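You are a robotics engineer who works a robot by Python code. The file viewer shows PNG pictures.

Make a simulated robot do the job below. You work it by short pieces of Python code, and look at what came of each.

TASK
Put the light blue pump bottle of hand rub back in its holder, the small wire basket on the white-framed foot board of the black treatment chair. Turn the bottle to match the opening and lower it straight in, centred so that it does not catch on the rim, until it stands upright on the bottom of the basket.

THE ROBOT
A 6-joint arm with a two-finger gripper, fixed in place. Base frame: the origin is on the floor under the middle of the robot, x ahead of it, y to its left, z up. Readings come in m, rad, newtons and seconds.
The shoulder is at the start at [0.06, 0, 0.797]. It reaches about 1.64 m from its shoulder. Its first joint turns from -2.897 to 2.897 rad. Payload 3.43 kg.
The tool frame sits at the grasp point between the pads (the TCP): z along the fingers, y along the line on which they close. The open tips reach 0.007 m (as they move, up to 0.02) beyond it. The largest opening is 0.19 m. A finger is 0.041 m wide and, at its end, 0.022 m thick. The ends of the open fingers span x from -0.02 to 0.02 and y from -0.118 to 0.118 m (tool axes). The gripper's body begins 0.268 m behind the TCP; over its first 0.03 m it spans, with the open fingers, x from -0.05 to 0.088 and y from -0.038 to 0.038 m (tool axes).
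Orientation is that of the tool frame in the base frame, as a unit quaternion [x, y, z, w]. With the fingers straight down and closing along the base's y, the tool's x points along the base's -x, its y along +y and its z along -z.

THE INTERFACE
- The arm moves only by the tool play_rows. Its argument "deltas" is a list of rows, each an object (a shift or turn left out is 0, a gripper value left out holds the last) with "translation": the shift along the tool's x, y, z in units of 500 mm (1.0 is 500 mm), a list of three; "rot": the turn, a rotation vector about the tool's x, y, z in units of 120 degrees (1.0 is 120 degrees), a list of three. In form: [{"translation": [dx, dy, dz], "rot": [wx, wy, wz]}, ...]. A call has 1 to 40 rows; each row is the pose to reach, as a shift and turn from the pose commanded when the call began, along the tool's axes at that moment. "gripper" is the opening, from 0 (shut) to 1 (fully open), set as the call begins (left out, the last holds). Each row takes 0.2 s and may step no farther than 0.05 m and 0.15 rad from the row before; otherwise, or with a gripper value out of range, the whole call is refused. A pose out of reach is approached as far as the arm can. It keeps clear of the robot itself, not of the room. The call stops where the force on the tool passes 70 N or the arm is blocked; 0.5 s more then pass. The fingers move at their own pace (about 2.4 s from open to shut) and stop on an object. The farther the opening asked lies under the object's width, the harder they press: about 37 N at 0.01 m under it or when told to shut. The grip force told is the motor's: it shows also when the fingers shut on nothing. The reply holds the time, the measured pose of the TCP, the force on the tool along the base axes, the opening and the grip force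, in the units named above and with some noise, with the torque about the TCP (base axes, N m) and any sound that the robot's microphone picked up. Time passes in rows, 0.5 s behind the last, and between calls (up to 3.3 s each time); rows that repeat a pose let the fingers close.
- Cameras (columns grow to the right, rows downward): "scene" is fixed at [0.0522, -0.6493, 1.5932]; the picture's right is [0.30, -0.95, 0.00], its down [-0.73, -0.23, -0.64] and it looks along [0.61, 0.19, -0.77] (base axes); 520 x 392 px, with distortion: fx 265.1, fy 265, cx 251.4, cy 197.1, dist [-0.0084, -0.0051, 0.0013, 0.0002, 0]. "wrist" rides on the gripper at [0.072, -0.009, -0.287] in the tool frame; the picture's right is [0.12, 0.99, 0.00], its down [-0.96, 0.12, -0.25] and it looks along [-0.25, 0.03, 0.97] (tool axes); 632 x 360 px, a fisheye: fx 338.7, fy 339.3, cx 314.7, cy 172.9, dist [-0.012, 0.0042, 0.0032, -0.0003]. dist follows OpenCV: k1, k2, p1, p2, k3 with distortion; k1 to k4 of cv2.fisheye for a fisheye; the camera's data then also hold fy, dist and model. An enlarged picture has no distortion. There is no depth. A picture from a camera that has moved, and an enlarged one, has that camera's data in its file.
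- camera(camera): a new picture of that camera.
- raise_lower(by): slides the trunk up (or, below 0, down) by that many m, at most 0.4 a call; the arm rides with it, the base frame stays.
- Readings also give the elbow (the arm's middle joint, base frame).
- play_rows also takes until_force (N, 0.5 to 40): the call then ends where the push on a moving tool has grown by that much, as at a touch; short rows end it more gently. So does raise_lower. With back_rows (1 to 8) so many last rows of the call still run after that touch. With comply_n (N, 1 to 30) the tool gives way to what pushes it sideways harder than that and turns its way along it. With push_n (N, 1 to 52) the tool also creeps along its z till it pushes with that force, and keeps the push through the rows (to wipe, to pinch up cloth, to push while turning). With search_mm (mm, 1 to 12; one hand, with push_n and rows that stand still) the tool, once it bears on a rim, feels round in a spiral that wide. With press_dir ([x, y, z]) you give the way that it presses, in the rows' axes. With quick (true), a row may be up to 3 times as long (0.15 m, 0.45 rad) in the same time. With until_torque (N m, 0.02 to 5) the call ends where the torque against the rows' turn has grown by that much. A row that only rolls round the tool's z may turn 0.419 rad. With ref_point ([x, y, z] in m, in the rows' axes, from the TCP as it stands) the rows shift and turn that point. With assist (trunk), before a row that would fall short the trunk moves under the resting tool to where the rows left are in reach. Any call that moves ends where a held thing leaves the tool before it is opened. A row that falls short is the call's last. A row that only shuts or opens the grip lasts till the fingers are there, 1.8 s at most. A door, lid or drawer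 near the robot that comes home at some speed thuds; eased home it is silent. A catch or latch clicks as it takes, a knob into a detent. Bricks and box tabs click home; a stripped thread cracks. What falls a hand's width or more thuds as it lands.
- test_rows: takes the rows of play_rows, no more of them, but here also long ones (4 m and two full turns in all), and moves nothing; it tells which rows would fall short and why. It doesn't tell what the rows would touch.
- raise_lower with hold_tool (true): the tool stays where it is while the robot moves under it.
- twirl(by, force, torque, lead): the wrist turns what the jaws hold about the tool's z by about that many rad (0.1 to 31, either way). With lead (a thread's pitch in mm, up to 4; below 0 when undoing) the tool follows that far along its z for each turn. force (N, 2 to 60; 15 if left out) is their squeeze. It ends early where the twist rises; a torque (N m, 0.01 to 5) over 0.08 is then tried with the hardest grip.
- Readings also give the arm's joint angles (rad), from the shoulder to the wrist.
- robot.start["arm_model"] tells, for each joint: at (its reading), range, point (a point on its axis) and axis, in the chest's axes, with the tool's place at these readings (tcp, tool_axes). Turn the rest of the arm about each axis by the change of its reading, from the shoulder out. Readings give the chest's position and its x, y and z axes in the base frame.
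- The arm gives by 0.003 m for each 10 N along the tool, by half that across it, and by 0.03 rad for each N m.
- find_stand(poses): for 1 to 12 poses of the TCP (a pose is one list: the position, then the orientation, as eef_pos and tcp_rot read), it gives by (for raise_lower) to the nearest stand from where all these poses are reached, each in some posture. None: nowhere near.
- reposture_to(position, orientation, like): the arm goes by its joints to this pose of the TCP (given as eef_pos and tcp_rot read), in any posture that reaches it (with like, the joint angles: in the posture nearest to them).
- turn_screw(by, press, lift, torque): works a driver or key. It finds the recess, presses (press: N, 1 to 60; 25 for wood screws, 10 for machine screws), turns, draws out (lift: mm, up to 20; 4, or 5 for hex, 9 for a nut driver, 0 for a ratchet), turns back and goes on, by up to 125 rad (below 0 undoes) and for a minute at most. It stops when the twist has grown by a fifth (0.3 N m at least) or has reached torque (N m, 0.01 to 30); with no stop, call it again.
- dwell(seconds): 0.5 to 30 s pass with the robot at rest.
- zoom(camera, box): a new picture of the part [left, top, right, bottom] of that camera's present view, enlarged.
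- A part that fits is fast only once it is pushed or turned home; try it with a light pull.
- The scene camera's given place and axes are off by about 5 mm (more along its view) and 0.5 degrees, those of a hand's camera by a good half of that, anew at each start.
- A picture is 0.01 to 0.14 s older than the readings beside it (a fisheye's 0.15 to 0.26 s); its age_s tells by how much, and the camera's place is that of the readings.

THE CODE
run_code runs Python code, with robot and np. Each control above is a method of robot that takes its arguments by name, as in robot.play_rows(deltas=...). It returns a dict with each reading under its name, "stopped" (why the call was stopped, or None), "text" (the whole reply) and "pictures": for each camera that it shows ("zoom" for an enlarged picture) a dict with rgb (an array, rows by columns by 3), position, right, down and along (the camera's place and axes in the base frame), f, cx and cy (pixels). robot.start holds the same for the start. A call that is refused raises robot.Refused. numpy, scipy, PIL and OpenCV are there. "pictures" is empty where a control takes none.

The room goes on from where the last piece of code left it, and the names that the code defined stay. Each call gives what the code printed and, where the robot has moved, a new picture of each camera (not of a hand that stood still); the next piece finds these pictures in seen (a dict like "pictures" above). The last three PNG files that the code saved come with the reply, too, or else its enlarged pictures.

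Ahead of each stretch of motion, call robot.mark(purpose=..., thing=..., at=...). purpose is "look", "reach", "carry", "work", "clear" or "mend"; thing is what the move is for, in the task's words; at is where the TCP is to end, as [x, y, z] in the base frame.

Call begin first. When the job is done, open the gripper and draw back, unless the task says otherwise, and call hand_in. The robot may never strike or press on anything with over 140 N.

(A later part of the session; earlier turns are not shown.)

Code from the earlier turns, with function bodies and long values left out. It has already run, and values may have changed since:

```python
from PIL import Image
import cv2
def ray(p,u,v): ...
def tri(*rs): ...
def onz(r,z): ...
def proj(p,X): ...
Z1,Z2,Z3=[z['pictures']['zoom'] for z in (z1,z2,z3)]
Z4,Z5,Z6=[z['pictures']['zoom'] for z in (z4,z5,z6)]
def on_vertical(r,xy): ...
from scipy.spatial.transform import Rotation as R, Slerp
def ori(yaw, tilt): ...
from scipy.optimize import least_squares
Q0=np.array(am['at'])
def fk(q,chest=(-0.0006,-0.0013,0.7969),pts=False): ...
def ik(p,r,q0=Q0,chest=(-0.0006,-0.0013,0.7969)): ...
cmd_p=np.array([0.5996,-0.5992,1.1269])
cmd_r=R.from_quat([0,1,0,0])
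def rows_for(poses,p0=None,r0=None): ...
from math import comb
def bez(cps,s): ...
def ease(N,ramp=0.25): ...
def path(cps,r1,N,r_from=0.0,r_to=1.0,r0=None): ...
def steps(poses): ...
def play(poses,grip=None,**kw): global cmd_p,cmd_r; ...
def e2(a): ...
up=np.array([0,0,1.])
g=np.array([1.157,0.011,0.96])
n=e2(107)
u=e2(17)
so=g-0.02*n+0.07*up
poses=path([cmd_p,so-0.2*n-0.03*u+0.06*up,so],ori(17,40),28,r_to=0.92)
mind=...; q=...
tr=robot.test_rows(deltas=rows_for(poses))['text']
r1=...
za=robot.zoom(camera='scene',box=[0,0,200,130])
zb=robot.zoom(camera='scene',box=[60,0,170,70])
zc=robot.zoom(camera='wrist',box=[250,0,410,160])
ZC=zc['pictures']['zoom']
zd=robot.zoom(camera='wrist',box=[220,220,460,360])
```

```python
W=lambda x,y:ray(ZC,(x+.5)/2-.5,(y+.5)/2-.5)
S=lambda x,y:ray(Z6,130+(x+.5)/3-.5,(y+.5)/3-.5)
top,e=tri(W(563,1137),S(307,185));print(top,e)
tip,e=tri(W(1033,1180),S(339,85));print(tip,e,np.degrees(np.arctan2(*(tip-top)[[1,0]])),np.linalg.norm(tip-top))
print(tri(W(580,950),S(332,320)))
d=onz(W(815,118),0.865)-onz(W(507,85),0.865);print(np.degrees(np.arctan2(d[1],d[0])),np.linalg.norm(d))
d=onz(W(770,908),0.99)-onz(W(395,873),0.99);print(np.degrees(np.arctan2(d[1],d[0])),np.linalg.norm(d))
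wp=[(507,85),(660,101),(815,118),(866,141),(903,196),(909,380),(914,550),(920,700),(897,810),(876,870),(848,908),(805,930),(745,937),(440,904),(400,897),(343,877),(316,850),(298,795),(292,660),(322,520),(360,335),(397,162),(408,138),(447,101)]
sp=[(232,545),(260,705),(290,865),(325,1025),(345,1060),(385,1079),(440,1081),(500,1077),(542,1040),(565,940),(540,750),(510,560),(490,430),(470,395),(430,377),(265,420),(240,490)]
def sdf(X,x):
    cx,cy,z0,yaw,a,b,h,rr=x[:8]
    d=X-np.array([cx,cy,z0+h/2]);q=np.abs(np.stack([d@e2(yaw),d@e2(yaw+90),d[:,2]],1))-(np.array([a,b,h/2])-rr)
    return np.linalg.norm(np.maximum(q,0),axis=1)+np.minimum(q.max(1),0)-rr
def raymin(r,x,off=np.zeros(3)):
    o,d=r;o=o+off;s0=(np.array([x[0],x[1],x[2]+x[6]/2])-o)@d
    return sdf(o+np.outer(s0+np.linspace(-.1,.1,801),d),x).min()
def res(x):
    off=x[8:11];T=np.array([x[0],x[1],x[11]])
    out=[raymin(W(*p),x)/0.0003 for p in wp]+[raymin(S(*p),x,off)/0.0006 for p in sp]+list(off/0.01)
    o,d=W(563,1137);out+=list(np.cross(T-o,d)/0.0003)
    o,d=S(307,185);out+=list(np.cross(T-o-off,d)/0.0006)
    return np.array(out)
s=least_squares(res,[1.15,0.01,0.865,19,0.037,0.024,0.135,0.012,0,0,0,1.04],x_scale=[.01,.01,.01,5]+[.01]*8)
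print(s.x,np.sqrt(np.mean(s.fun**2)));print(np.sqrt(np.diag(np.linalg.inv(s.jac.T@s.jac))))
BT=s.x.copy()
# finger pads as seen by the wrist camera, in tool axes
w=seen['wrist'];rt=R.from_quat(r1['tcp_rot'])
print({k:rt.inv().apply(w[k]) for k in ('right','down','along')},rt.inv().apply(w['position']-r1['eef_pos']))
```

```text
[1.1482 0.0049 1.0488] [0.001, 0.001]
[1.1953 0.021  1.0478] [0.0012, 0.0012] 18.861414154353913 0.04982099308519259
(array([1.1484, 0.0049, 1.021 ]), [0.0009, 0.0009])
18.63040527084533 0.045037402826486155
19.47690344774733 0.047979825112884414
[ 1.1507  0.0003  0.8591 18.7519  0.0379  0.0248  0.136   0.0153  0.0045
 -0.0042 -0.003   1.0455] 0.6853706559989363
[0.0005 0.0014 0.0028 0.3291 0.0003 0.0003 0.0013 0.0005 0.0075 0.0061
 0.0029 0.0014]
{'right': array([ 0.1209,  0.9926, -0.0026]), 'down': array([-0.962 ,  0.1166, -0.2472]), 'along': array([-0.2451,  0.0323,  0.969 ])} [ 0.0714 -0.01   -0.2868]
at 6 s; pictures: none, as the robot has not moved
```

```python
ze=robot.zoom(camera='scene',box=[160,40,225,98]);ZE=ze['pictures']['zoom']
im=np.array(Image.fromarray(ZE['rgb']).resize((1040,784),Image.LANCZOS))
for zz in (0.007,-0.04,-0.08,-0.12):
    for xx in (-0.02,0,0.02):
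        for dy,col in ((0,(255,0,0)),(0.02,(255,255,0))):
            X=r1['eef_pos']+rt.apply([xx,-0.118-zz*0.22+dy,zz]);uv=proj(ZE,X)*2
            cv2.circle(im,tuple(int(a) for a in uv),3,col,-1)
Image.fromarray(im).save('a.png')
yaw=18.8;n=e2(yaw+90);u=e2(yaw)
bc=np.array([1.150,0.002,0.861])
g=bc+0.003*n+0.103*up
for p,r in poses[19:27]:print('old wrist',p-0.415*r.apply([0,0,1]))
poses2=path([cmd_p,(cmd_p+g)/2+0.008*up,g],ori(yaw,22),12,r_to=0.9)
q=r1['joint angles']
for p,r in poses2:
    q,e=ik(p,r,q);print(p,p-0.415*r.apply([0,0,1]),q)
print(steps(poses2),robot.test_rows(deltas=rows_for(poses2+[(g+0.02*up,ori(yaw,22))]))['text'])
```

```text
old wrist [1.0019 0.0228 1.4172]
old wrist [1.026  0.0651 1.4042]
old wrist [1.0486 0.1083 1.3905]
old wrist [1.0677 0.1503 1.3765]
old wrist [1.081  0.1873 1.3642]
old wrist [1.0855 0.2123 1.3578]
old wrist [1.0862 0.2313 1.3525]
old wrist [1.0854 0.243  1.3491]
[ 1.1628 -0.0448  1.037 ] [1.086  0.2084 1.3567] [-0.2012  0.8069  0.      0.652  -0.6877  1.5978  1.4235]
[ 1.1616 -0.0407  1.032 ] [1.0866 0.2046 1.3583] [-0.1976  0.8076  0.      0.6473 -0.6623  1.6009  1.4169]
[ 1.1601 -0.0351  1.0251] [1.0877 0.199  1.36  ] [-0.1921  0.8086  0.      0.6417 -0.6275  1.6048  1.4082]
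[ 1.1586 -0.0296  1.0178] [1.089  0.1928 1.3612] [-0.1861  0.8097  0.      0.637  -0.5915  1.6081  1.3996]
[ 1.1571 -0.0242  1.0103] [1.0905 0.1861 1.3619] [-0.1795  0.8109  0.      0.6334 -0.5554  1.6109  1.3913]
[ 1.1556 -0.019   1.0027] [1.0922 0.179  1.3619] [-0.1726  0.8121  0.      0.6308 -0.5194  1.613   1.3832]
[ 1.1542 -0.0139  0.9951] [1.094  0.1715 1.3614] [-0.1653  0.8133  0.      0.6292 -0.4833  1.6146  1.3753]
[ 1.1528 -0.0089  0.9873] [1.0959 0.1637 1.3604] [-0.1576  0.8147  0.      0.6285 -0.4472  1.6156  1.3675]
[ 1.1515 -0.0041  0.9794] [1.0981 0.1555 1.3587] [-0.1496  0.8161  0.      0.6287 -0.4111  1.6161  1.3597]
[1.1503 0.0004 0.9717] [1.1002 0.1476 1.3565] [-0.1419  0.8175  0.      0.6303 -0.377   1.6157  1.3525]
[1.1494 0.0037 0.9661] [1.0993 0.1508 1.3509] [-0.145   0.8127  0.      0.6515 -0.3771  1.6016  1.3615]
[1.149  0.0048 0.964 ] [1.0989 0.152  1.3488] [-0.1462  0.811   0.      0.6591 -0.3771  1.5965  1.3648]
(np.float64(0.009319447308602093), 0.03583163940154707) every row is in reach
at 6 s; pictures: scene, wrist, a.png
```

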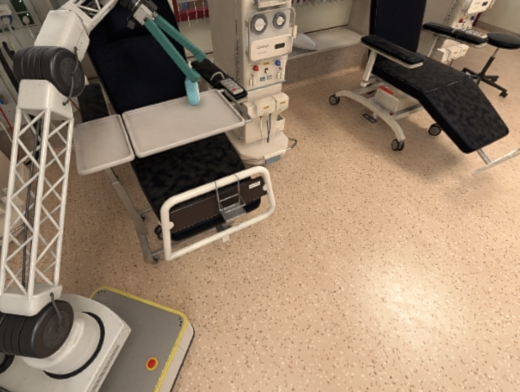

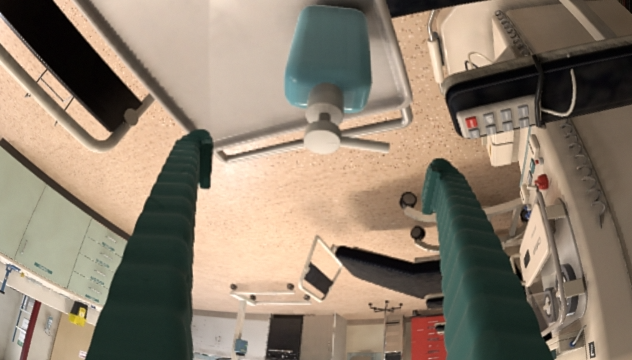

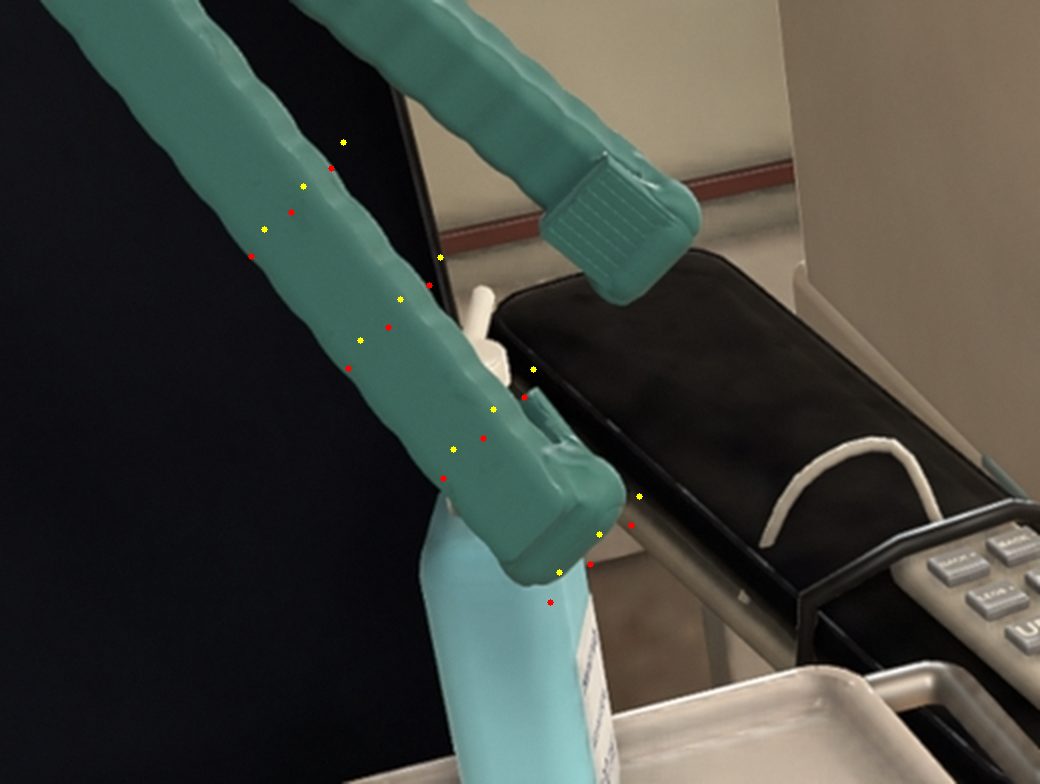

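```python
poses2=path([cmd_p,(cmd_p+g)/2+0.008*up,g],ori(yaw,22),9,r_to=0.95)
robot.mark(purpose='reach',thing='light blue pump bottle of hand rub',at=[float(x) for x in g])
r2=play(poses2,grip=0.135/0.19)
zf=robot.zoom(camera='wrist',box=[205,60,435,290]);ZF=zf['pictures']['zoom']
zg=robot.zoom(camera='scene',box=[170,58,214,110]);ZG=zg['pictures']['zoom']
```

```text
t: 8.1
eef_pos: [1.1488, 0.004, 0.9658]
tcp_rot: [0.57, 0.799, -0.109, 0.155]
force: [0.0, 0.4, 0.2]
wrist_torque: [-0.04, 0.02, -0.03]
grip_width: 0.1349
finger_force: 0.1
joint angles: [-0.143, 0.808, 0.0, 0.661, -0.375, 1.593, 1.361]
elbow: [0.6009, 0.0782, 1.2515]
joints allow a turn about the tool's z of: [1.571, -4.363]
trunk travel left (down, up): [-0.172, 0.068]
chest position: [-0.0005, -0.001, 0.7969]
chest axes: [[1.0, 0.0, -0.0001], [0.0, 1.0, -0.0001], [0.0001, 0.0001, 1.0]]
stops so far: 1
cmd [1.149  0.0048 0.964 ] [ 0.5714  0.7982 -0.1111  0.1551]
at 8 s; pictures: scene, wrist, 060_zoom.png, 061_zoom.png
```

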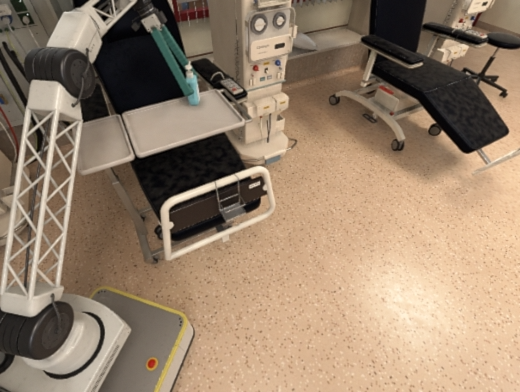

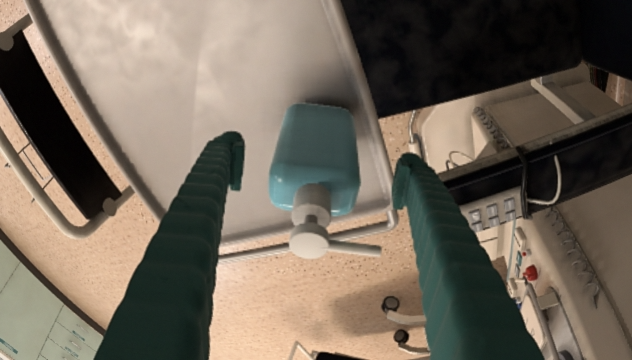

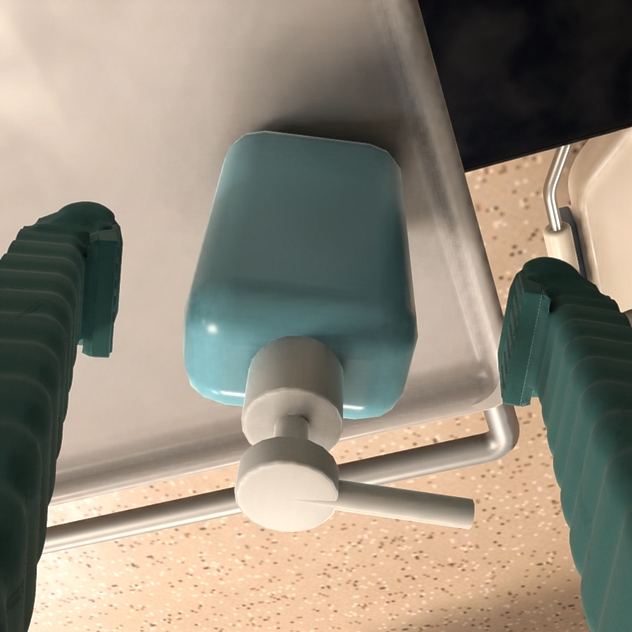

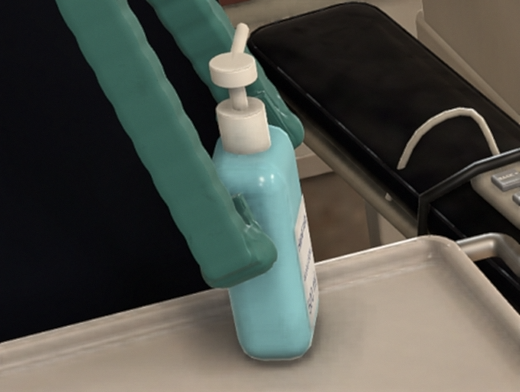

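```python
print({a:b for a,b in ZF.items() if a!='rgb'})
rt=R.from_quat(r2['tcp_rot']);pt=np.array(r2['eef_pos'])
im=np.array(Image.fromarray(ZF['rgb']).resize((1264,1264),Image.LANCZOS))
im=(255*(im/255.)**0.65).astype(np.uint8)
for sy in (-1,1):
    for xx in (-0.02,0.02):
        for zz in (-0.018,0.012):
            uv=proj(ZF,pt+rt.apply([xx,sy*0.0675,zz]))*2+.5;cv2.circle(im,tuple(int(a) for a in uv),3,(255,0,0) if zz<0 else (255,255,0),-1)
uv=proj(ZF,[BT[0],BT[1],BT[11]])*2+.5;cv2.circle(im,tuple(int(a) for a in uv),3,(0,0,255),-1)
Image.fromarray(im).save('a.png')
print(tri(W(563,1137),ray(ZF,286,496)))
```

```text
{'position': array([1.0852, 0.1659, 1.2036]), 'right': array([ 0.9037,  0.4263, -0.0408]), 'down': array([ 0.3669, -0.7218,  0.587 ]), 'along': array([ 0.2207, -0.5453, -0.8086]), 'f': 853.7, 'cx': 300.0, 'cy': 309.5, 'age_s': 0.159}
(array([1.1362, 0.039 , 1.0818]), [0.0003, 0.0003])
at 8 s; pictures: a.png
```

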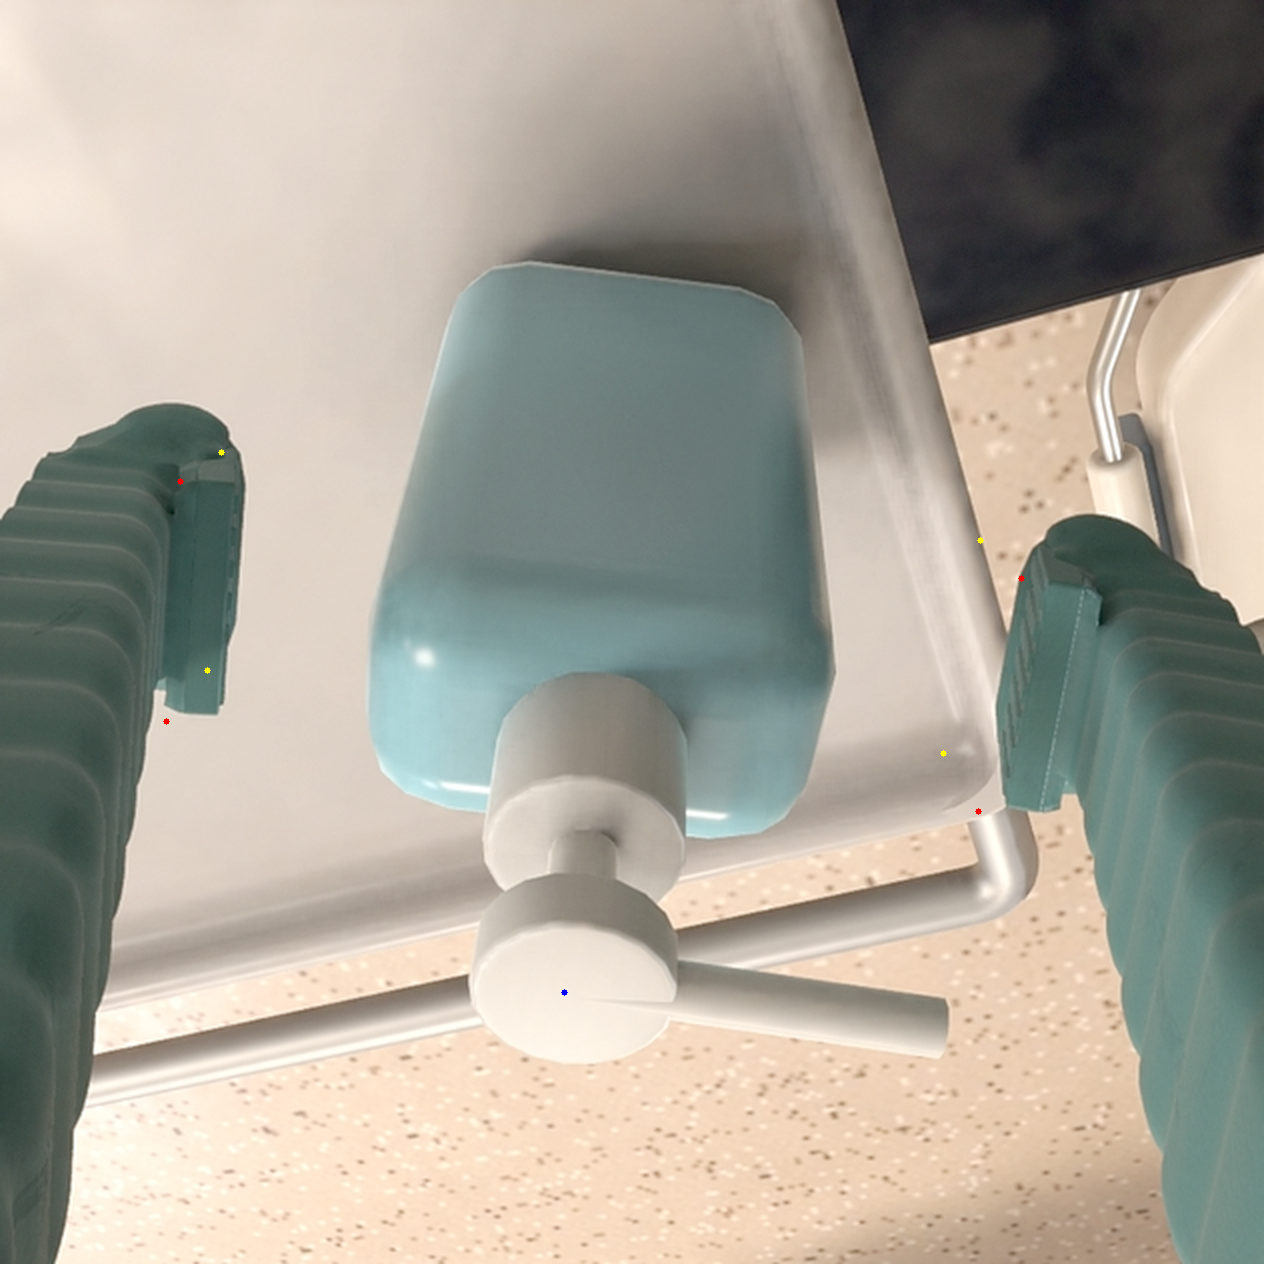

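```python
g2=cmd_p-0.0032*u-0.004*up
robot.mark(purpose='reach',thing='light blue pump bottle of hand rub',at=[float(x) for x in g2])
r3=play([((cmd_p+g2)/2,cmd_r)]+[(g2,cmd_r)]*6,grip=0.06/0.19)
zf=robot.zoom(camera='wrist',box=[235,85,405,275]);ZF2=zf['pictures']['zoom']
zg=robot.zoom(camera='scene',box=[170,58,214,110]);ZG2=zg['pictures']['zoom']
```

```text
t: 9.5
eef_pos: [1.145, 0.004, 0.9602]
tcp_rot: [0.571, 0.799, -0.111, 0.156]
force: [-0.2, -1.2, 1.3]
mean force: [-0.64, -0.16, 0.78]
wrist_torque: [0.01, -0.01, -0.01]
grip_width: 0.0791
finger_force: 36.9
joint angles: [-0.143, 0.798, 0.0, 0.693, -0.377, 1.576, 1.368]
elbow: [0.593, 0.0755, 1.2604]
joints allow a turn about the tool's z of: [1.571, -4.363]
trunk travel left (down, up): [-0.172, 0.068]
chest position: [-0.0005, -0.001, 0.7969]
chest axes: [[1.0, -0.0001, -0.0001], [0.0001, 1.0, -0.0001], [0.0001, 0.0001, 1.0]]
stops so far: 1
cmd [1.146  0.0038 0.96  ] [ 0.5714  0.7982 -0.1111  0.1551]
at 10 s; pictures: scene, wrist, 064_zoom.png, 065_zoom.png
```

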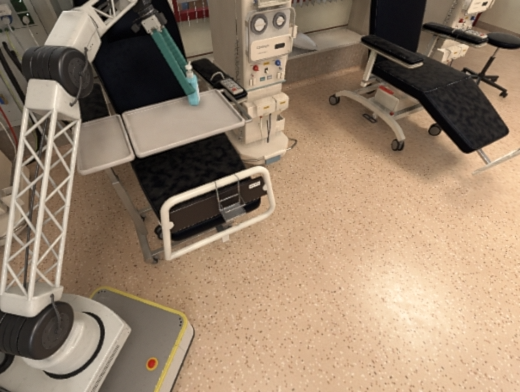

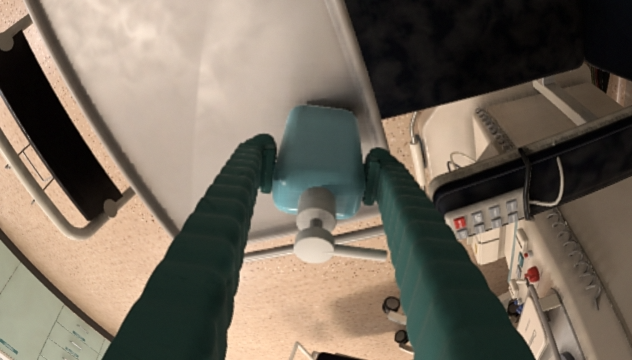

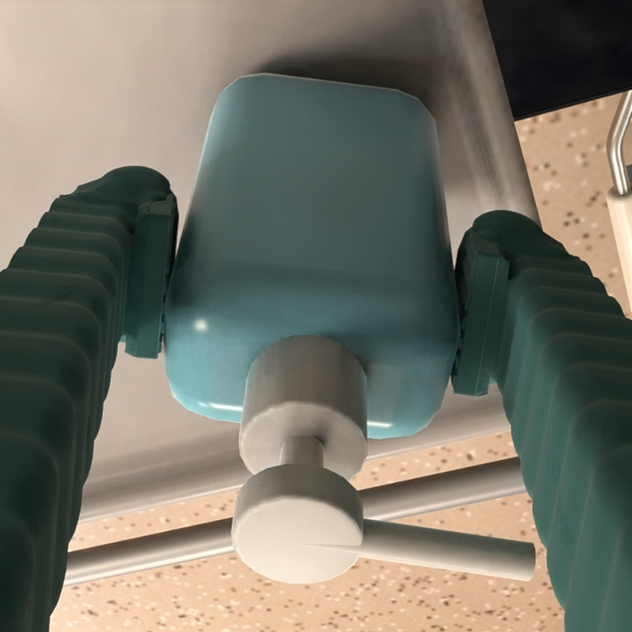

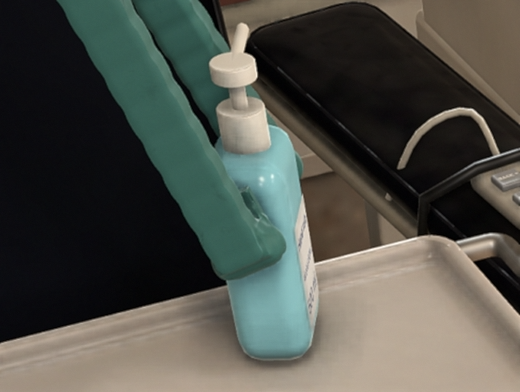

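```python
yb=135.6;nb=e2(yb+90);ub=e2(yb)
C=np.array([0.656,-0.374,0.771])
hov=np.array([C[0],C[1],0.995])+0.004*nb
p0=cmd_p.copy()
cps=[p0,p0+[-0.005,-0.003,0.075],p0+[-0.10,-0.08,0.085],hov+[0.10,0.08,0.055],hov+[0.005,0.004,0.04],hov]
N=30
ss=np.linspace(0,1,600);pp=np.array([bez(cps,s) for s in ss]);L=np.r_[0,np.cumsum(np.linalg.norm(np.diff(pp,axis=0),axis=1))]
poses3=[]
for e in ease(N,0.35):
    f=np.clip((e-0.03)/0.92,0,1)
    poses3.append((bez(cps,np.interp(e*L[-1],L,ss)),ori(yaw+(yb-yaw)*f,22)))
q=r3['joint angles'];ok=True
for p,r in poses3:
    q,e=ik(p,r,q);print(p,p-0.415*r.apply([0,0,1]),q);ok&=(q[0]>-0.15 and q[3]>0.55)
tr=robot.test_rows(deltas=rows_for(poses3))['text'];print(steps(poses3),tr,ok)
if ok and 'every row' in tr:
    robot.mark(purpose='carry',thing='light blue pump bottle of hand rub, into the wire basket',at=[float(hov[0]),float(hov[1]),0.807])
    r4=play(poses3)
    zh=robot.zoom(camera='wrist',box=[260,30,400,170]);ZH=zh['pictures']['zoom']
    zi=robot.zoom(camera='scene',box=[185,125,275,230]);ZI=zi['pictures']['zoom']
    zf=robot.zoom(camera='wrist',box=[235,85,405,275]);ZF3=zf['pictures']['zoom']
```

```text
[1.1458 0.0037 0.9622] [1.0957 0.1509 1.347 ] [-0.1456  0.8006  0.      0.6842 -0.3769  1.5826  1.3696]
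[1.1449 0.003  0.9687] [1.0948 0.1502 1.3535] [-0.145   0.8011  0.      0.6705 -0.377   1.5947  1.3642]
[1.1418 0.0007 0.9787] [1.0917 0.1478 1.3635] [-0.1432  0.7971  0.      0.6587 -0.377   1.6087  1.3568]
[ 1.1346 -0.0049  0.9904] [1.0775 0.1397 1.3752] [-0.1374  0.7617  0.      0.7083 -0.3721  1.5757  1.3116]
[ 1.1229 -0.014   1.0012] [1.0569 0.1268 1.386 ] [-0.1274  0.7113  0.      0.7881 -0.3648  1.5225  1.2555]
[ 1.1073 -0.0261  1.0101] [1.0313 0.1095 1.3949] [-0.1132  0.6529  0.      0.8844 -0.3547  1.4565  1.1875]
[ 1.0888 -0.0405  1.0173] [1.002  0.0885 1.402 ] [-0.0947  0.5917  0.      0.9856 -0.3411  1.3846  1.106 ]
[ 1.0682 -0.0564  1.0229] [0.9702 0.0643 1.4077] [-0.0716  0.5308  0.      1.085  -0.3228  1.3116  1.01  ]
[ 1.0462 -0.0735  1.0274] [0.9372 0.0374 1.4122] [-0.0438  0.472   0.      1.1786 -0.2984  1.241   0.8996]
[ 1.0232 -0.0912  1.0309] [0.9039 0.0085 1.4157] [-0.0113  0.4169  0.      1.264  -0.2666  1.1756  0.7753]
[ 0.9998 -0.1092  1.0336] [ 0.8713 -0.0218  1.4184] [ 0.0256  0.3666  0.      1.3398 -0.227   1.1179  0.6387]
[ 0.9764 -0.1273  1.0357] [ 0.8399 -0.053   1.4205] [ 0.0664  0.3214  0.      1.4059 -0.1794  1.0694  0.4909]
[ 0.953  -0.1453  1.0373] [ 0.8098 -0.0849  1.4221] [ 0.1112  0.2813  0.      1.4629 -0.124   1.0311  0.3322]
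[ 0.9296 -0.1633  1.0384] [ 0.7811 -0.1173  1.4232] [ 0.1597  0.2464  0.      1.5115 -0.0619  1.0041  0.1638]
[ 0.9061 -0.1814  1.0391] [ 0.7538 -0.1503  1.4239] [ 0.2117  0.2166  0.      1.552   0.005   0.989  -0.0123]
[ 0.8827 -0.1994  1.0394] [ 0.728  -0.1835  1.4242] [ 0.2664  0.1921  0.      1.5849  0.0738  0.9865 -0.193 ]
[ 0.8592 -0.2174  1.0394] [ 0.7037 -0.2169  1.4242] [ 0.3233  0.173   0.      1.6106  0.1412  0.9963 -0.375 ]
[ 0.8357 -0.2355  1.039 ] [ 0.681  -0.2503  1.4238] [ 0.3814  0.1592  0.      1.6296  0.2039  1.0176 -0.5551]
[ 0.8123 -0.2535  1.0382] [ 0.6598 -0.2836  1.423 ] [ 0.4398  0.1507  0.      1.6423  0.2594  1.0489 -0.7303]
[ 0.7889 -0.2716  1.037 ] [ 0.6401 -0.3166  1.4218] [ 0.4977  0.1472  0.      1.6493  0.3059  1.0883 -0.8991]
[ 0.7657 -0.2894  1.0353] [ 0.622  -0.3487  1.4201] [ 0.5535  0.1482  0.      1.6513  0.3421  1.1331 -1.0586]
[ 0.7434 -0.3066  1.033 ] [ 0.606  -0.3793  1.4178] [ 0.6053  0.1533  0.      1.6493  0.368   1.1799 -1.2057]
[ 0.7225 -0.3228  1.0301] [ 0.592  -0.4074  1.4149] [ 0.6517  0.1612  0.      1.6446  0.3845  1.2254 -1.3386]
[ 0.7033 -0.3376  1.0264] [ 0.5803 -0.4326  1.4112] [ 0.6919  0.1711  0.      1.6388  0.3933  1.2667 -1.4559]
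[ 0.6866 -0.3507  1.022 ] [ 0.5707 -0.4543  1.4068] [ 0.7253  0.1816  0.      1.6334  0.3965  1.3015 -1.557 ]
[ 0.6727 -0.3615  1.0166] [ 0.5634 -0.4721  1.4014] [ 0.7516  0.192   0.      1.63    0.3963  1.328  -1.6412]
[ 0.6622 -0.3697  1.0101] [ 0.5535 -0.4808  1.3949] [ 0.7707  0.1918  0.      1.643   0.3968  1.3249 -1.6678]
[ 0.6559 -0.3747  1.003 ] [ 0.5472 -0.4858  1.3878] [ 0.7823  0.1922  0.      1.6566  0.3977  1.3164 -1.684 ]
[ 0.6536 -0.3766  0.9972] [ 0.5448 -0.4876  1.3819] [ 0.7866  0.1933  0.      1.6666  0.3986  1.3077 -1.6924]
[ 0.6532 -0.3769  0.995 ] [ 0.5444 -0.4879  1.3798] [ 0.7873  0.1938  0.      1.6702  0.399   1.3042 -1.6947]
(np.float64(0.029594264515431488), 0.09900186767108744) every row is in reach True
t: 15.9
eef_pos: [0.6533, -0.3774, 0.9945]
tcp_rot: [-0.38, 0.904, 0.076, 0.178]
force: [0.5, 0.1, -4.4]
wrist_torque: [-0.01, 0.01, -0.02]
grip_width: 0.0791
finger_force: 36.8
joint angles: [0.794, 0.197, 0.0, 1.667, 0.405, 1.309, -1.7]
elbow: [0.1917, -0.1326, 1.4822]
joints allow a turn about the tool's z of: [4.712, -1.222]
trunk travel left (down, up): [-0.172, 0.068]
chest position: [-0.0005, -0.0012, 0.7969]
chest axes: [[1.0, 0.0, -0.0001], [0.0, 1.0, 0.0001], [0.0001, -0.0001, 1.0]]
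stops so far: 1
cmd [ 0.6532 -0.3769  0.995 ] [-0.3804  0.9049  0.0739  0.1759]
at 16 s; pictures: scene, wrist, 069_zoom.png, 070_zoom.png, 071_zoom.png
```

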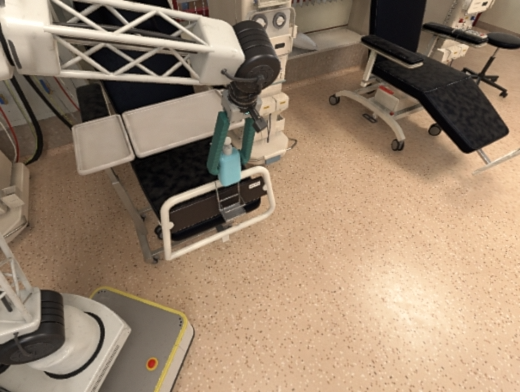

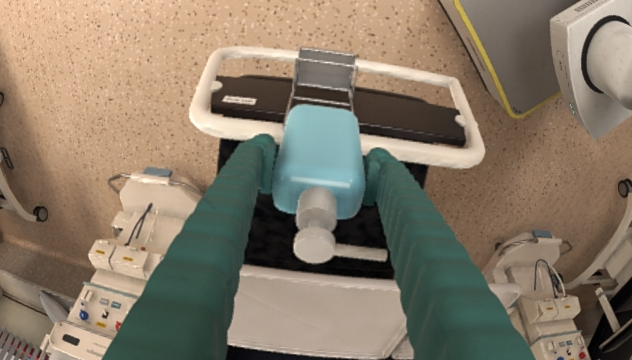

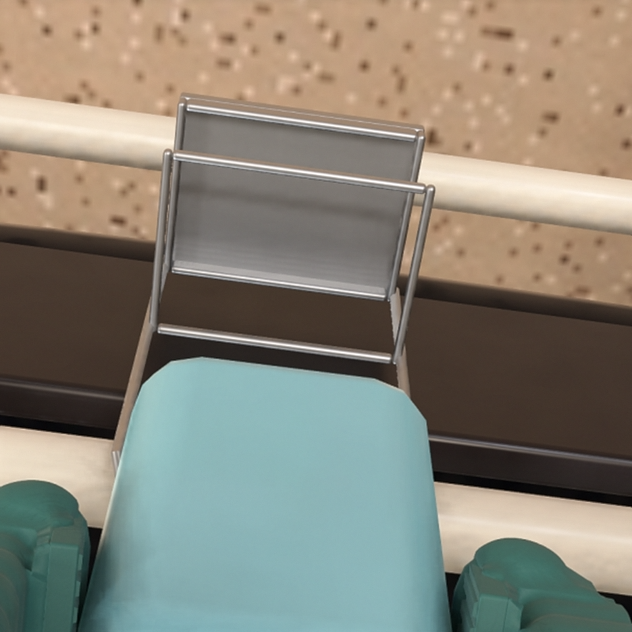

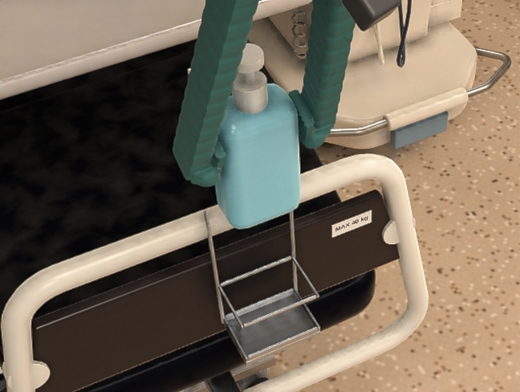

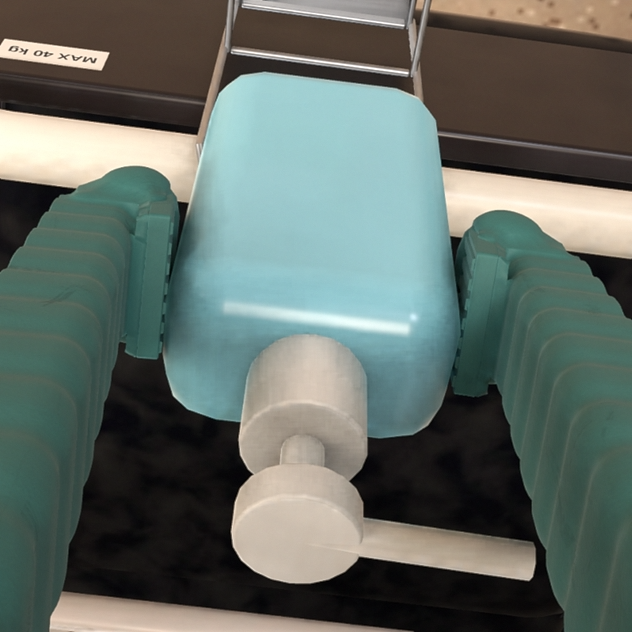

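```python
zj=robot.zoom(camera='scene',box=[205,132,255,190]);ZJ=zj['pictures']['zoom']
Image.fromarray(ZJ['rgb'][:,130:390]).resize((780,1176),Image.LANCZOS).save('a.png')
Image.fromarray(ZH['rgb'][70:470,90:490]).resize((1200,1200),Image.LANCZOS).save('b.png')
Image.fromarray(Z2['rgb'][70:370,130:430]).resize((1200,1200),Image.LANCZOS).save('c.png')
```

```text
at 16 s; pictures: a.png, b.png, c.png
```

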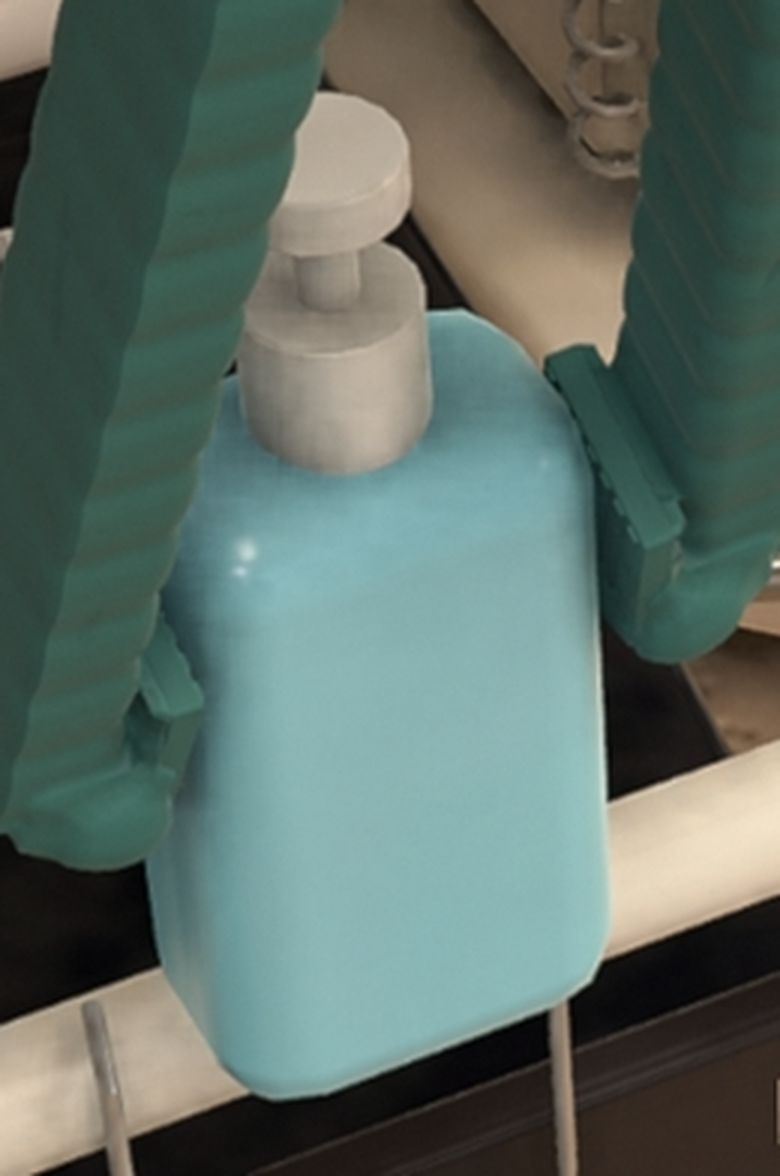

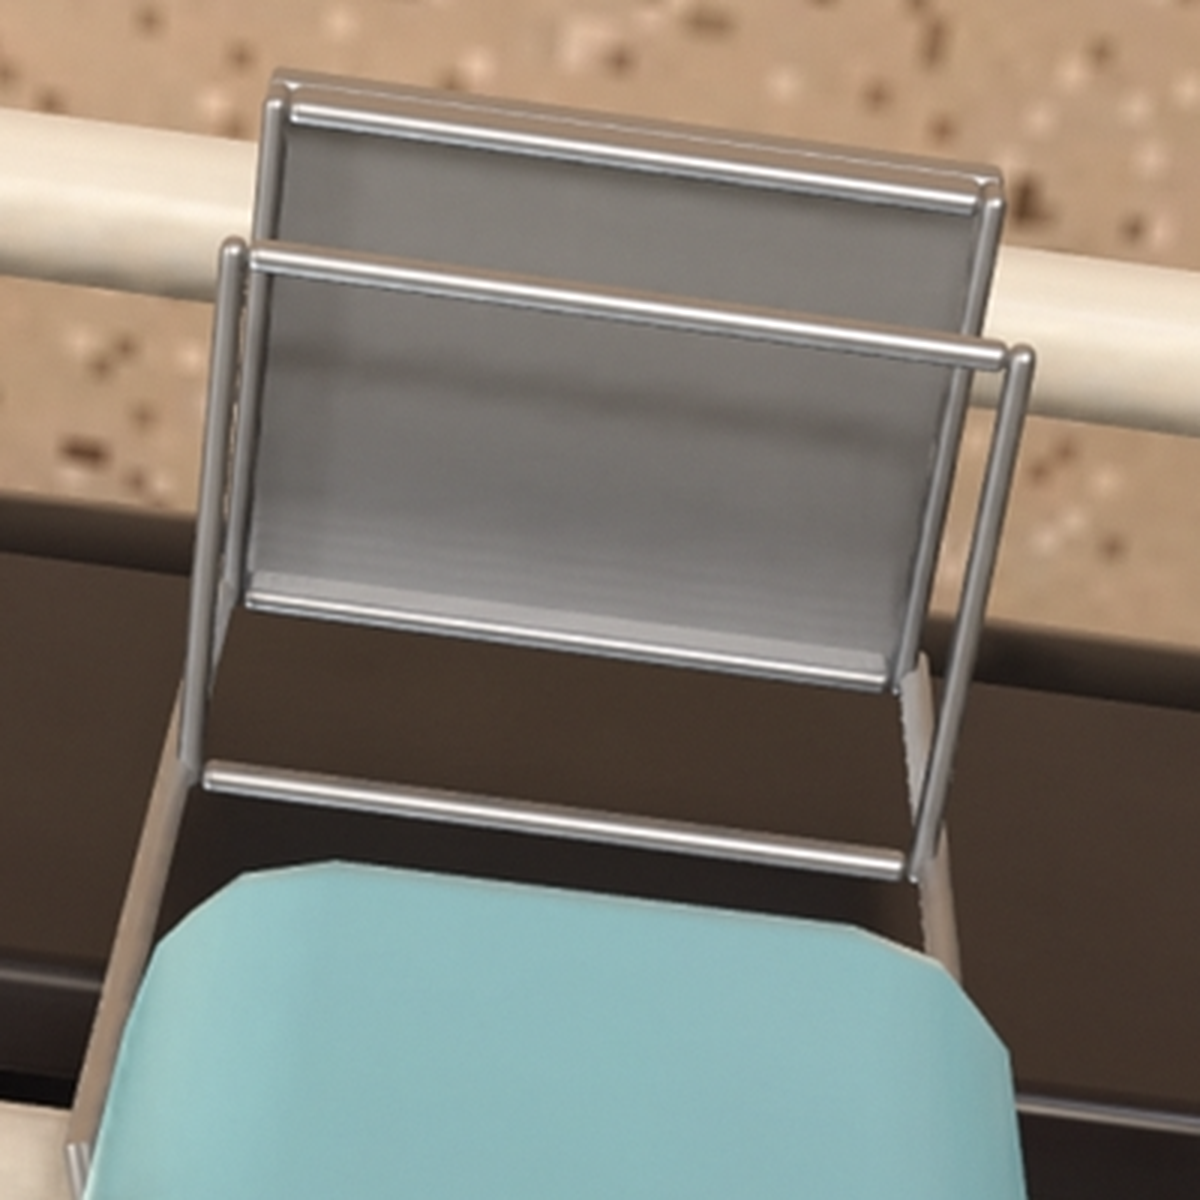

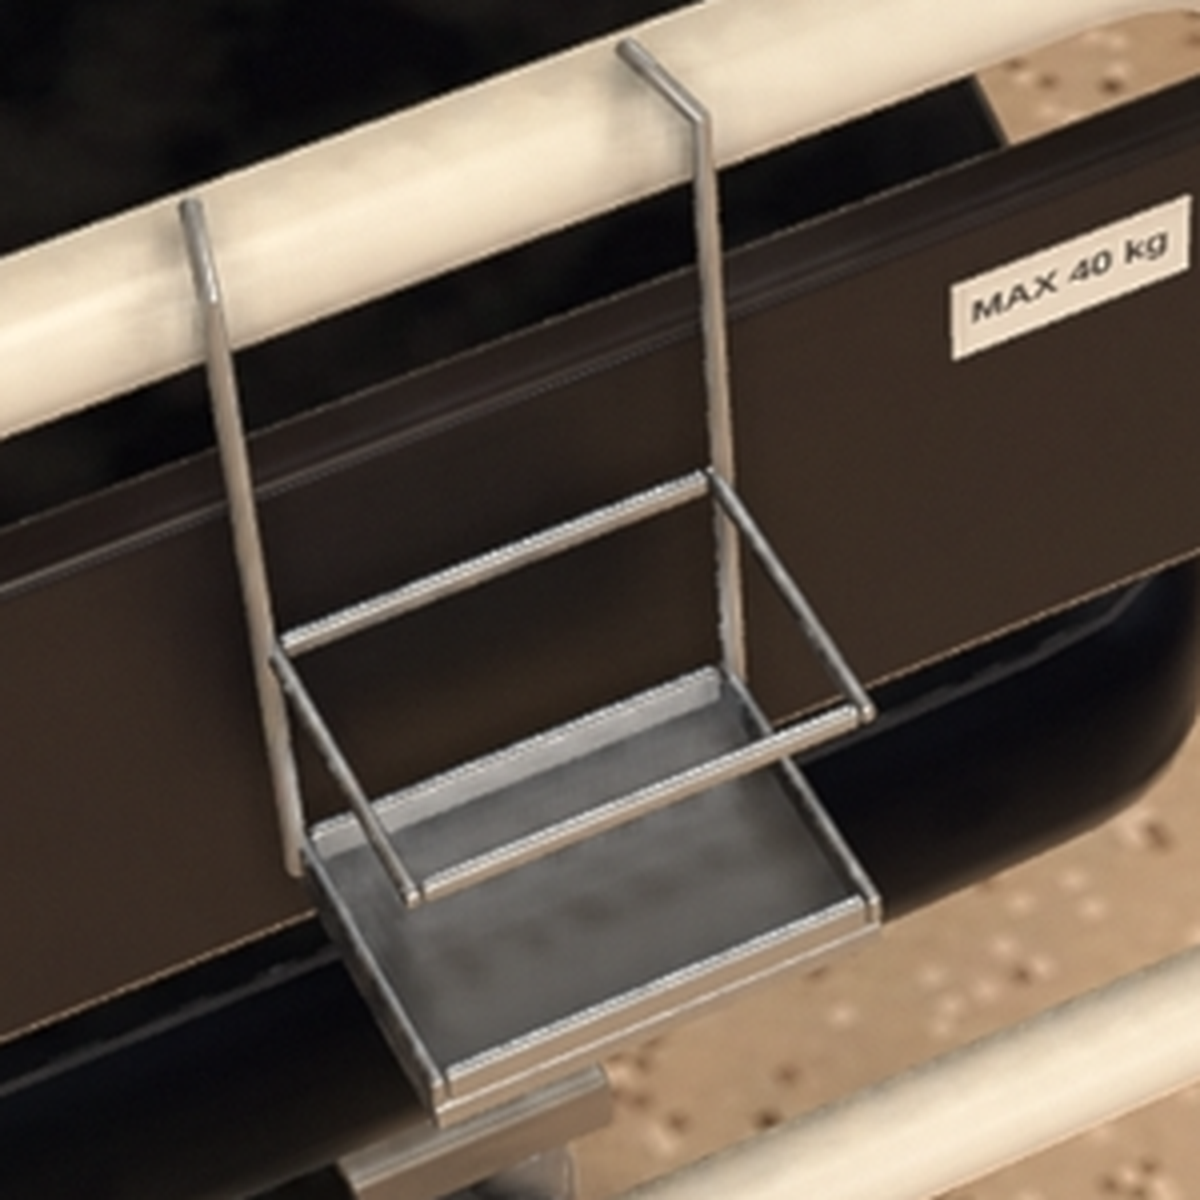

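```python
def un(pts,x0,y0,k):return [(x0+(x+.5)/k-.5,y0+(y+.5)/k-.5) for x,y in pts]
# corner key: (side along ub, side along nb (front +), level 0 top / 1 low ring)
KE=[(1,1,0),(-1,1,0),(-1,-1,0),(1,-1,0),(1,1,1),(-1,1,1),(-1,-1,1),(1,-1,1)]
views={
 'S2':dict(p=Z2,cor=dict(zip(KE,un([(411,895),(864,710),(712,480),(278,650),(437,1082),(871,900),(724,674),(307,838)],130,70,4)))),
 'W0':dict(p=Z3,cor={(1,1,0):(359,156),(-1,1,0):(129,322),(-1,-1,0):(238,465),(1,1,1):(299,126),(-1,1,1):(86,282)}),
 'W4':dict(p=ZH,cor=dict(zip(KE,un([(233,253),(1020,359),(914,869),(192,772),(274,110),(991,208),(897,681),(236,596)],90,70,3))),
           held=r4,sil=un([(335,859),(600,893),(855,925),(940,963),(1007,1050),(1026,1190),(243,873),(158,945),(125,1050),(90,1185)],90,70,3),
           p2=ZF3,sil2=[(163,345),(170,388),(186,408),(212,418),(236,422),(380,438),(412,434),(440,410),(452,370),(448,240),(183,230)],top2=(296,537)),
 'S4':dict(p=ZJ,held=r4,sil=un([(148,880),(157,955),(185,1010),(220,1065),(255,1095),(290,1101),(340,1090),(450,1045),(560,1002),(595,975),(609,920),(604,720),(597,560),(463,309),(515,338)],130,0,3)),
 'S0':dict(p=Z6,sil=un(sp,130,0,3),top=un([(307,185)],130,0,3)[0]),
 'W1':dict(p=ZC,sil=un(wp,0,0,2),top=un([(563,1137)],0,0,2)[0]),
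 'W3':dict(p=ZF2,sil=[(163,345),(170,388),(186,408),(212,419),(236,423),(380,439),(412,435),(440,411),(448,240),(183,230),(266,73),(398,90),(420,99),(436,121),(242,77),(219,95)],top=(296,538)),
}
def cam(p,dp,dr,ep=None,er=None):
    M=np.stack([p['right'],p['down'],p['along']],1)
    U,_,Vt=np.linalg.svd(M);M=U@Vt
    if ep is not None: dp=dp+ep;dr=dr+er
    M2=M@R.from_rotvec(dr).as_matrix()
    return dict(position=p['position']+M@dp,right=M2[:,0],down=M2[:,1],along=M2[:,2],f=p['f'],cx=p['cx'],cy=p['cy'])
def camT(c):return c['position'],np.stack([c['right'],c['down'],c['along']],1)
SS=np.linspace(-.09,.09,361)
def silres(c,pts,bp,bR,dims):
    a,b,h,rr=dims;D=np.array([ray(c,*p)[1] for p in pts])@bR;o=(c['position']-bp)@bR-[0,0,h/2]
    s0=-(D@o);X=o+(s0[:,None]+SS)[:,:,None]*D[:,None,:]
    q=np.abs(X)-(np.array([a,b,h/2])-rr)
    return (np.linalg.norm(np.maximum(q,0),axis=2)+np.minimum(q.max(2),0)-rr).min(1)
def unpack(x):
    wk=[k for k in views if k[0]=='W'];cams={}
    for k,v in views.items():
        if k[0]=='S':a=(x[0:3],x[3:6])
        else:
            i=28+6*wk.index(k);a=(x[6:9],x[9:12],x[i:i+3],x[i+3:i+6])
        cams[k]=[cam(v[n_],*a) for n_ in ('p','p2') if n_ in v]
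    bp=x[12:15];bR=R.from_euler('z',x[15]).as_matrix()
    o3,M3=camT(cams['W3'][0]);bot={}
    for k,v in views.items():
        if 'held' in v:
            o,M=camT(cams['W'+k[1:]][0]);bot[k]=(o+M@M3.T@(bp-[0,0,0.0002]-o3),M@M3.T@bR)
        else: bot[k]=(bp,bR)
    return cams,bot
def resid(x):
    cams,bot=unpack(x);out=[x[0:3]/0.005,x[3:6]/0.007,x[6:9]/0.003,x[9:12]/0.005,(x[28:].reshape(-1,6)/([0.0007]*3+[0.002]*3)).ravel()]
    Cc=x[21:24];yy=np.degrees(x[24]);A,B,H=x[25:28]
    for k,v in views.items():
        c=cams[k][0];bp,bR=bot[k]
        for key,uv in v.get('cor',{}).items():
            out.append((proj(c,Cc+key[0]*A*e2(yy)+key[1]*B*e2(yy+90)-key[2]*H*up)-uv)/0.8)
        if 'sil' in v:out.append(silres(c,v['sil'],bp,bR,x[16:20])/0.0005)
        if 'sil2' in v:out.append(silres(cams[k][1],v['sil2'],bp,bR,x[16:20])/0.0005)
        if 'top' in v:out.append((proj(c,bp+bR[:,2]*x[20])-v['top'])/2)
        if 'top2' in v:out.append((proj(cams[k][1],bp+bR[:,2]*x[20])-v['top2'])/2)
    return np.concatenate(out)
x0=np.r_[np.zeros(12),1.147,0.002,0.861,np.radians(18.8),0.0375,0.0245,0.135,0.015,0.186,C,np.radians(135.6),0.0435,0.0305,0.056,np.zeros(24)]
sol=least_squares(resid,x0,x_scale=0.005);X=sol.x
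def report(k):
    print('rms',np.sqrt(np.mean(sol.fun**2)),'scene',X[:6],'wrist',X[6:12]);print('bottle',X[12:15],np.degrees(X[15]),X[16:21]);print('basket',X[21:24],np.degrees(X[24]),X[25:28])
    def rel(x):
        bp,bR=unpack(x)[1][k];yy=np.degrees(x[24]);d=bp-x[21:24]
        return np.array([d@e2(yy),d@e2(yy+90),d[2],np.degrees(np.arctan2(bR[1,0],bR[0,0]))-yy,np.degrees(bR[:,2]@e2(yy)),np.degrees(bR[:,2]@e2(yy+90))])
    J=np.array([(rel(X+1e-6*np.eye(len(X))[i])-rel(X))/1e-6 for i in range(len(X))]).T
    print('bottle base rel. basket (u,n,z,yaw,tilt u,tilt n)',rel(X),'+-',np.sqrt(np.diag(J@np.linalg.inv(sol.jac.T@sol.jac)@J.T)));return rel(X)
rel4=report('W4')
```

```text
rms 44.660321817998906 scene [-0.0371 -0.0007  0.0105  0.0041  0.0287  0.0342] wrist [ 0.0132  0.0006  0.0028 -0.0366 -0.0186 -0.0352]
bottle [ 1.1668 -0.0098  0.8633] 18.841670015086237 [0.0389 0.0254 0.1351 0.0171 0.1827]
basket [ 0.6786 -0.3597  0.7478] 123.63715699861099 [-0.0015  0.0335  0.0551]
bottle base rel. basket (u,n,z,yaw,tilt u,tilt n) [ 0.0035  0.0155  0.1454  8.3487  0.2256 -0.0447] +- [0.0004 0.0012 0.002  0.3622 0.1192 0.1444]
at 16 s; pictures: none, as the robot has not moved
```

```python
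views['W4']['cor']={(-k[0],k[1],k[2]):v for k,v in views['W4']['cor'].items()}
sol=least_squares(resid,x0,x_scale=0.005);X=sol.x
rel4=report('W4');print(X[28:].reshape(-1,6));print(np.abs(sol.fun).max())
```

```text
rms 0.6406045103661006 scene [-0.0001 -0.0012  0.0058  0.0002  0.0003  0.0037] wrist [-0.0043  0.0022 -0.0003  0.0043 -0.0042 -0.0003]
bottle [1.1457 0.0002 0.8636] 18.753915682815368 [0.0376 0.0248 0.135  0.0153 0.1851]
basket [ 0.657  -0.3763  0.7716] 135.0213733387007 [0.0432 0.0304 0.0566]
bottle base rel. basket (u,n,z,yaw,tilt u,tilt n) [ 0.0006  0.0003  0.1258  0.4422 -0.2641  0.302 ] +- [0.0003 0.0009 0.0016 0.318  0.1164 0.1432]
[[-0.0004 -0.0002  0.0003 -0.0004 -0.0005  0.0007]
 [ 0.0001  0.0003 -0.0001  0.0006  0.0007 -0.0003]
 [ 0.0006  0.0001 -0.0002 -0.0001  0.001  -0.0002]
 [-0.0005 -0.0001 -0.      0.0006 -0.0018 -0.0001]]
2.791762903120585
at 16 s; pictures: none, as the robot has not moved
```

```python
tgt=cmd_p-0.0004*ub-0.113*up
r5=play(path([cmd_p,tgt],ori(135.2,22),8,r_to=0.6))
zh=robot.zoom(camera='wrist',box=[260,50,400,190]);ZH2=zh['pictures']['zoom']
zj=robot.zoom(camera='scene',box=[195,155,265,230]);ZJ2=zj['pictures']['zoom']
```

```text
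t: 18.1
eef_pos: [0.6535, -0.3774, 0.8823]
tcp_rot: [-0.38, 0.904, 0.077, 0.178]
force: [-0.2, 0.3, -5.1]
wrist_torque: [0.03, 0.02, 0.01]
grip_width: 0.0791
finger_force: 36.3
joint angles: [0.792, 0.244, 0.0, 1.831, 0.436, 1.115, -1.789]
elbow: [0.2154, -0.1523, 1.4721]
joints allow a turn about the tool's z of: [4.712, -1.222]
trunk travel left (down, up): [-0.172, 0.068]
chest position: [-0.0005, -0.0013, 0.7969]
chest axes: [[1.0, 0.0, -0.0001], [0.0, 1.0, 0.0002], [0.0001, -0.0002, 1.0]]
stops so far: 1
cmd [ 0.6535 -0.3771  0.882 ] [-0.3772  0.9062  0.0733  0.1762]
at 18 s; pictures: scene, wrist, 075_zoom.png, 076_zoom.png
```

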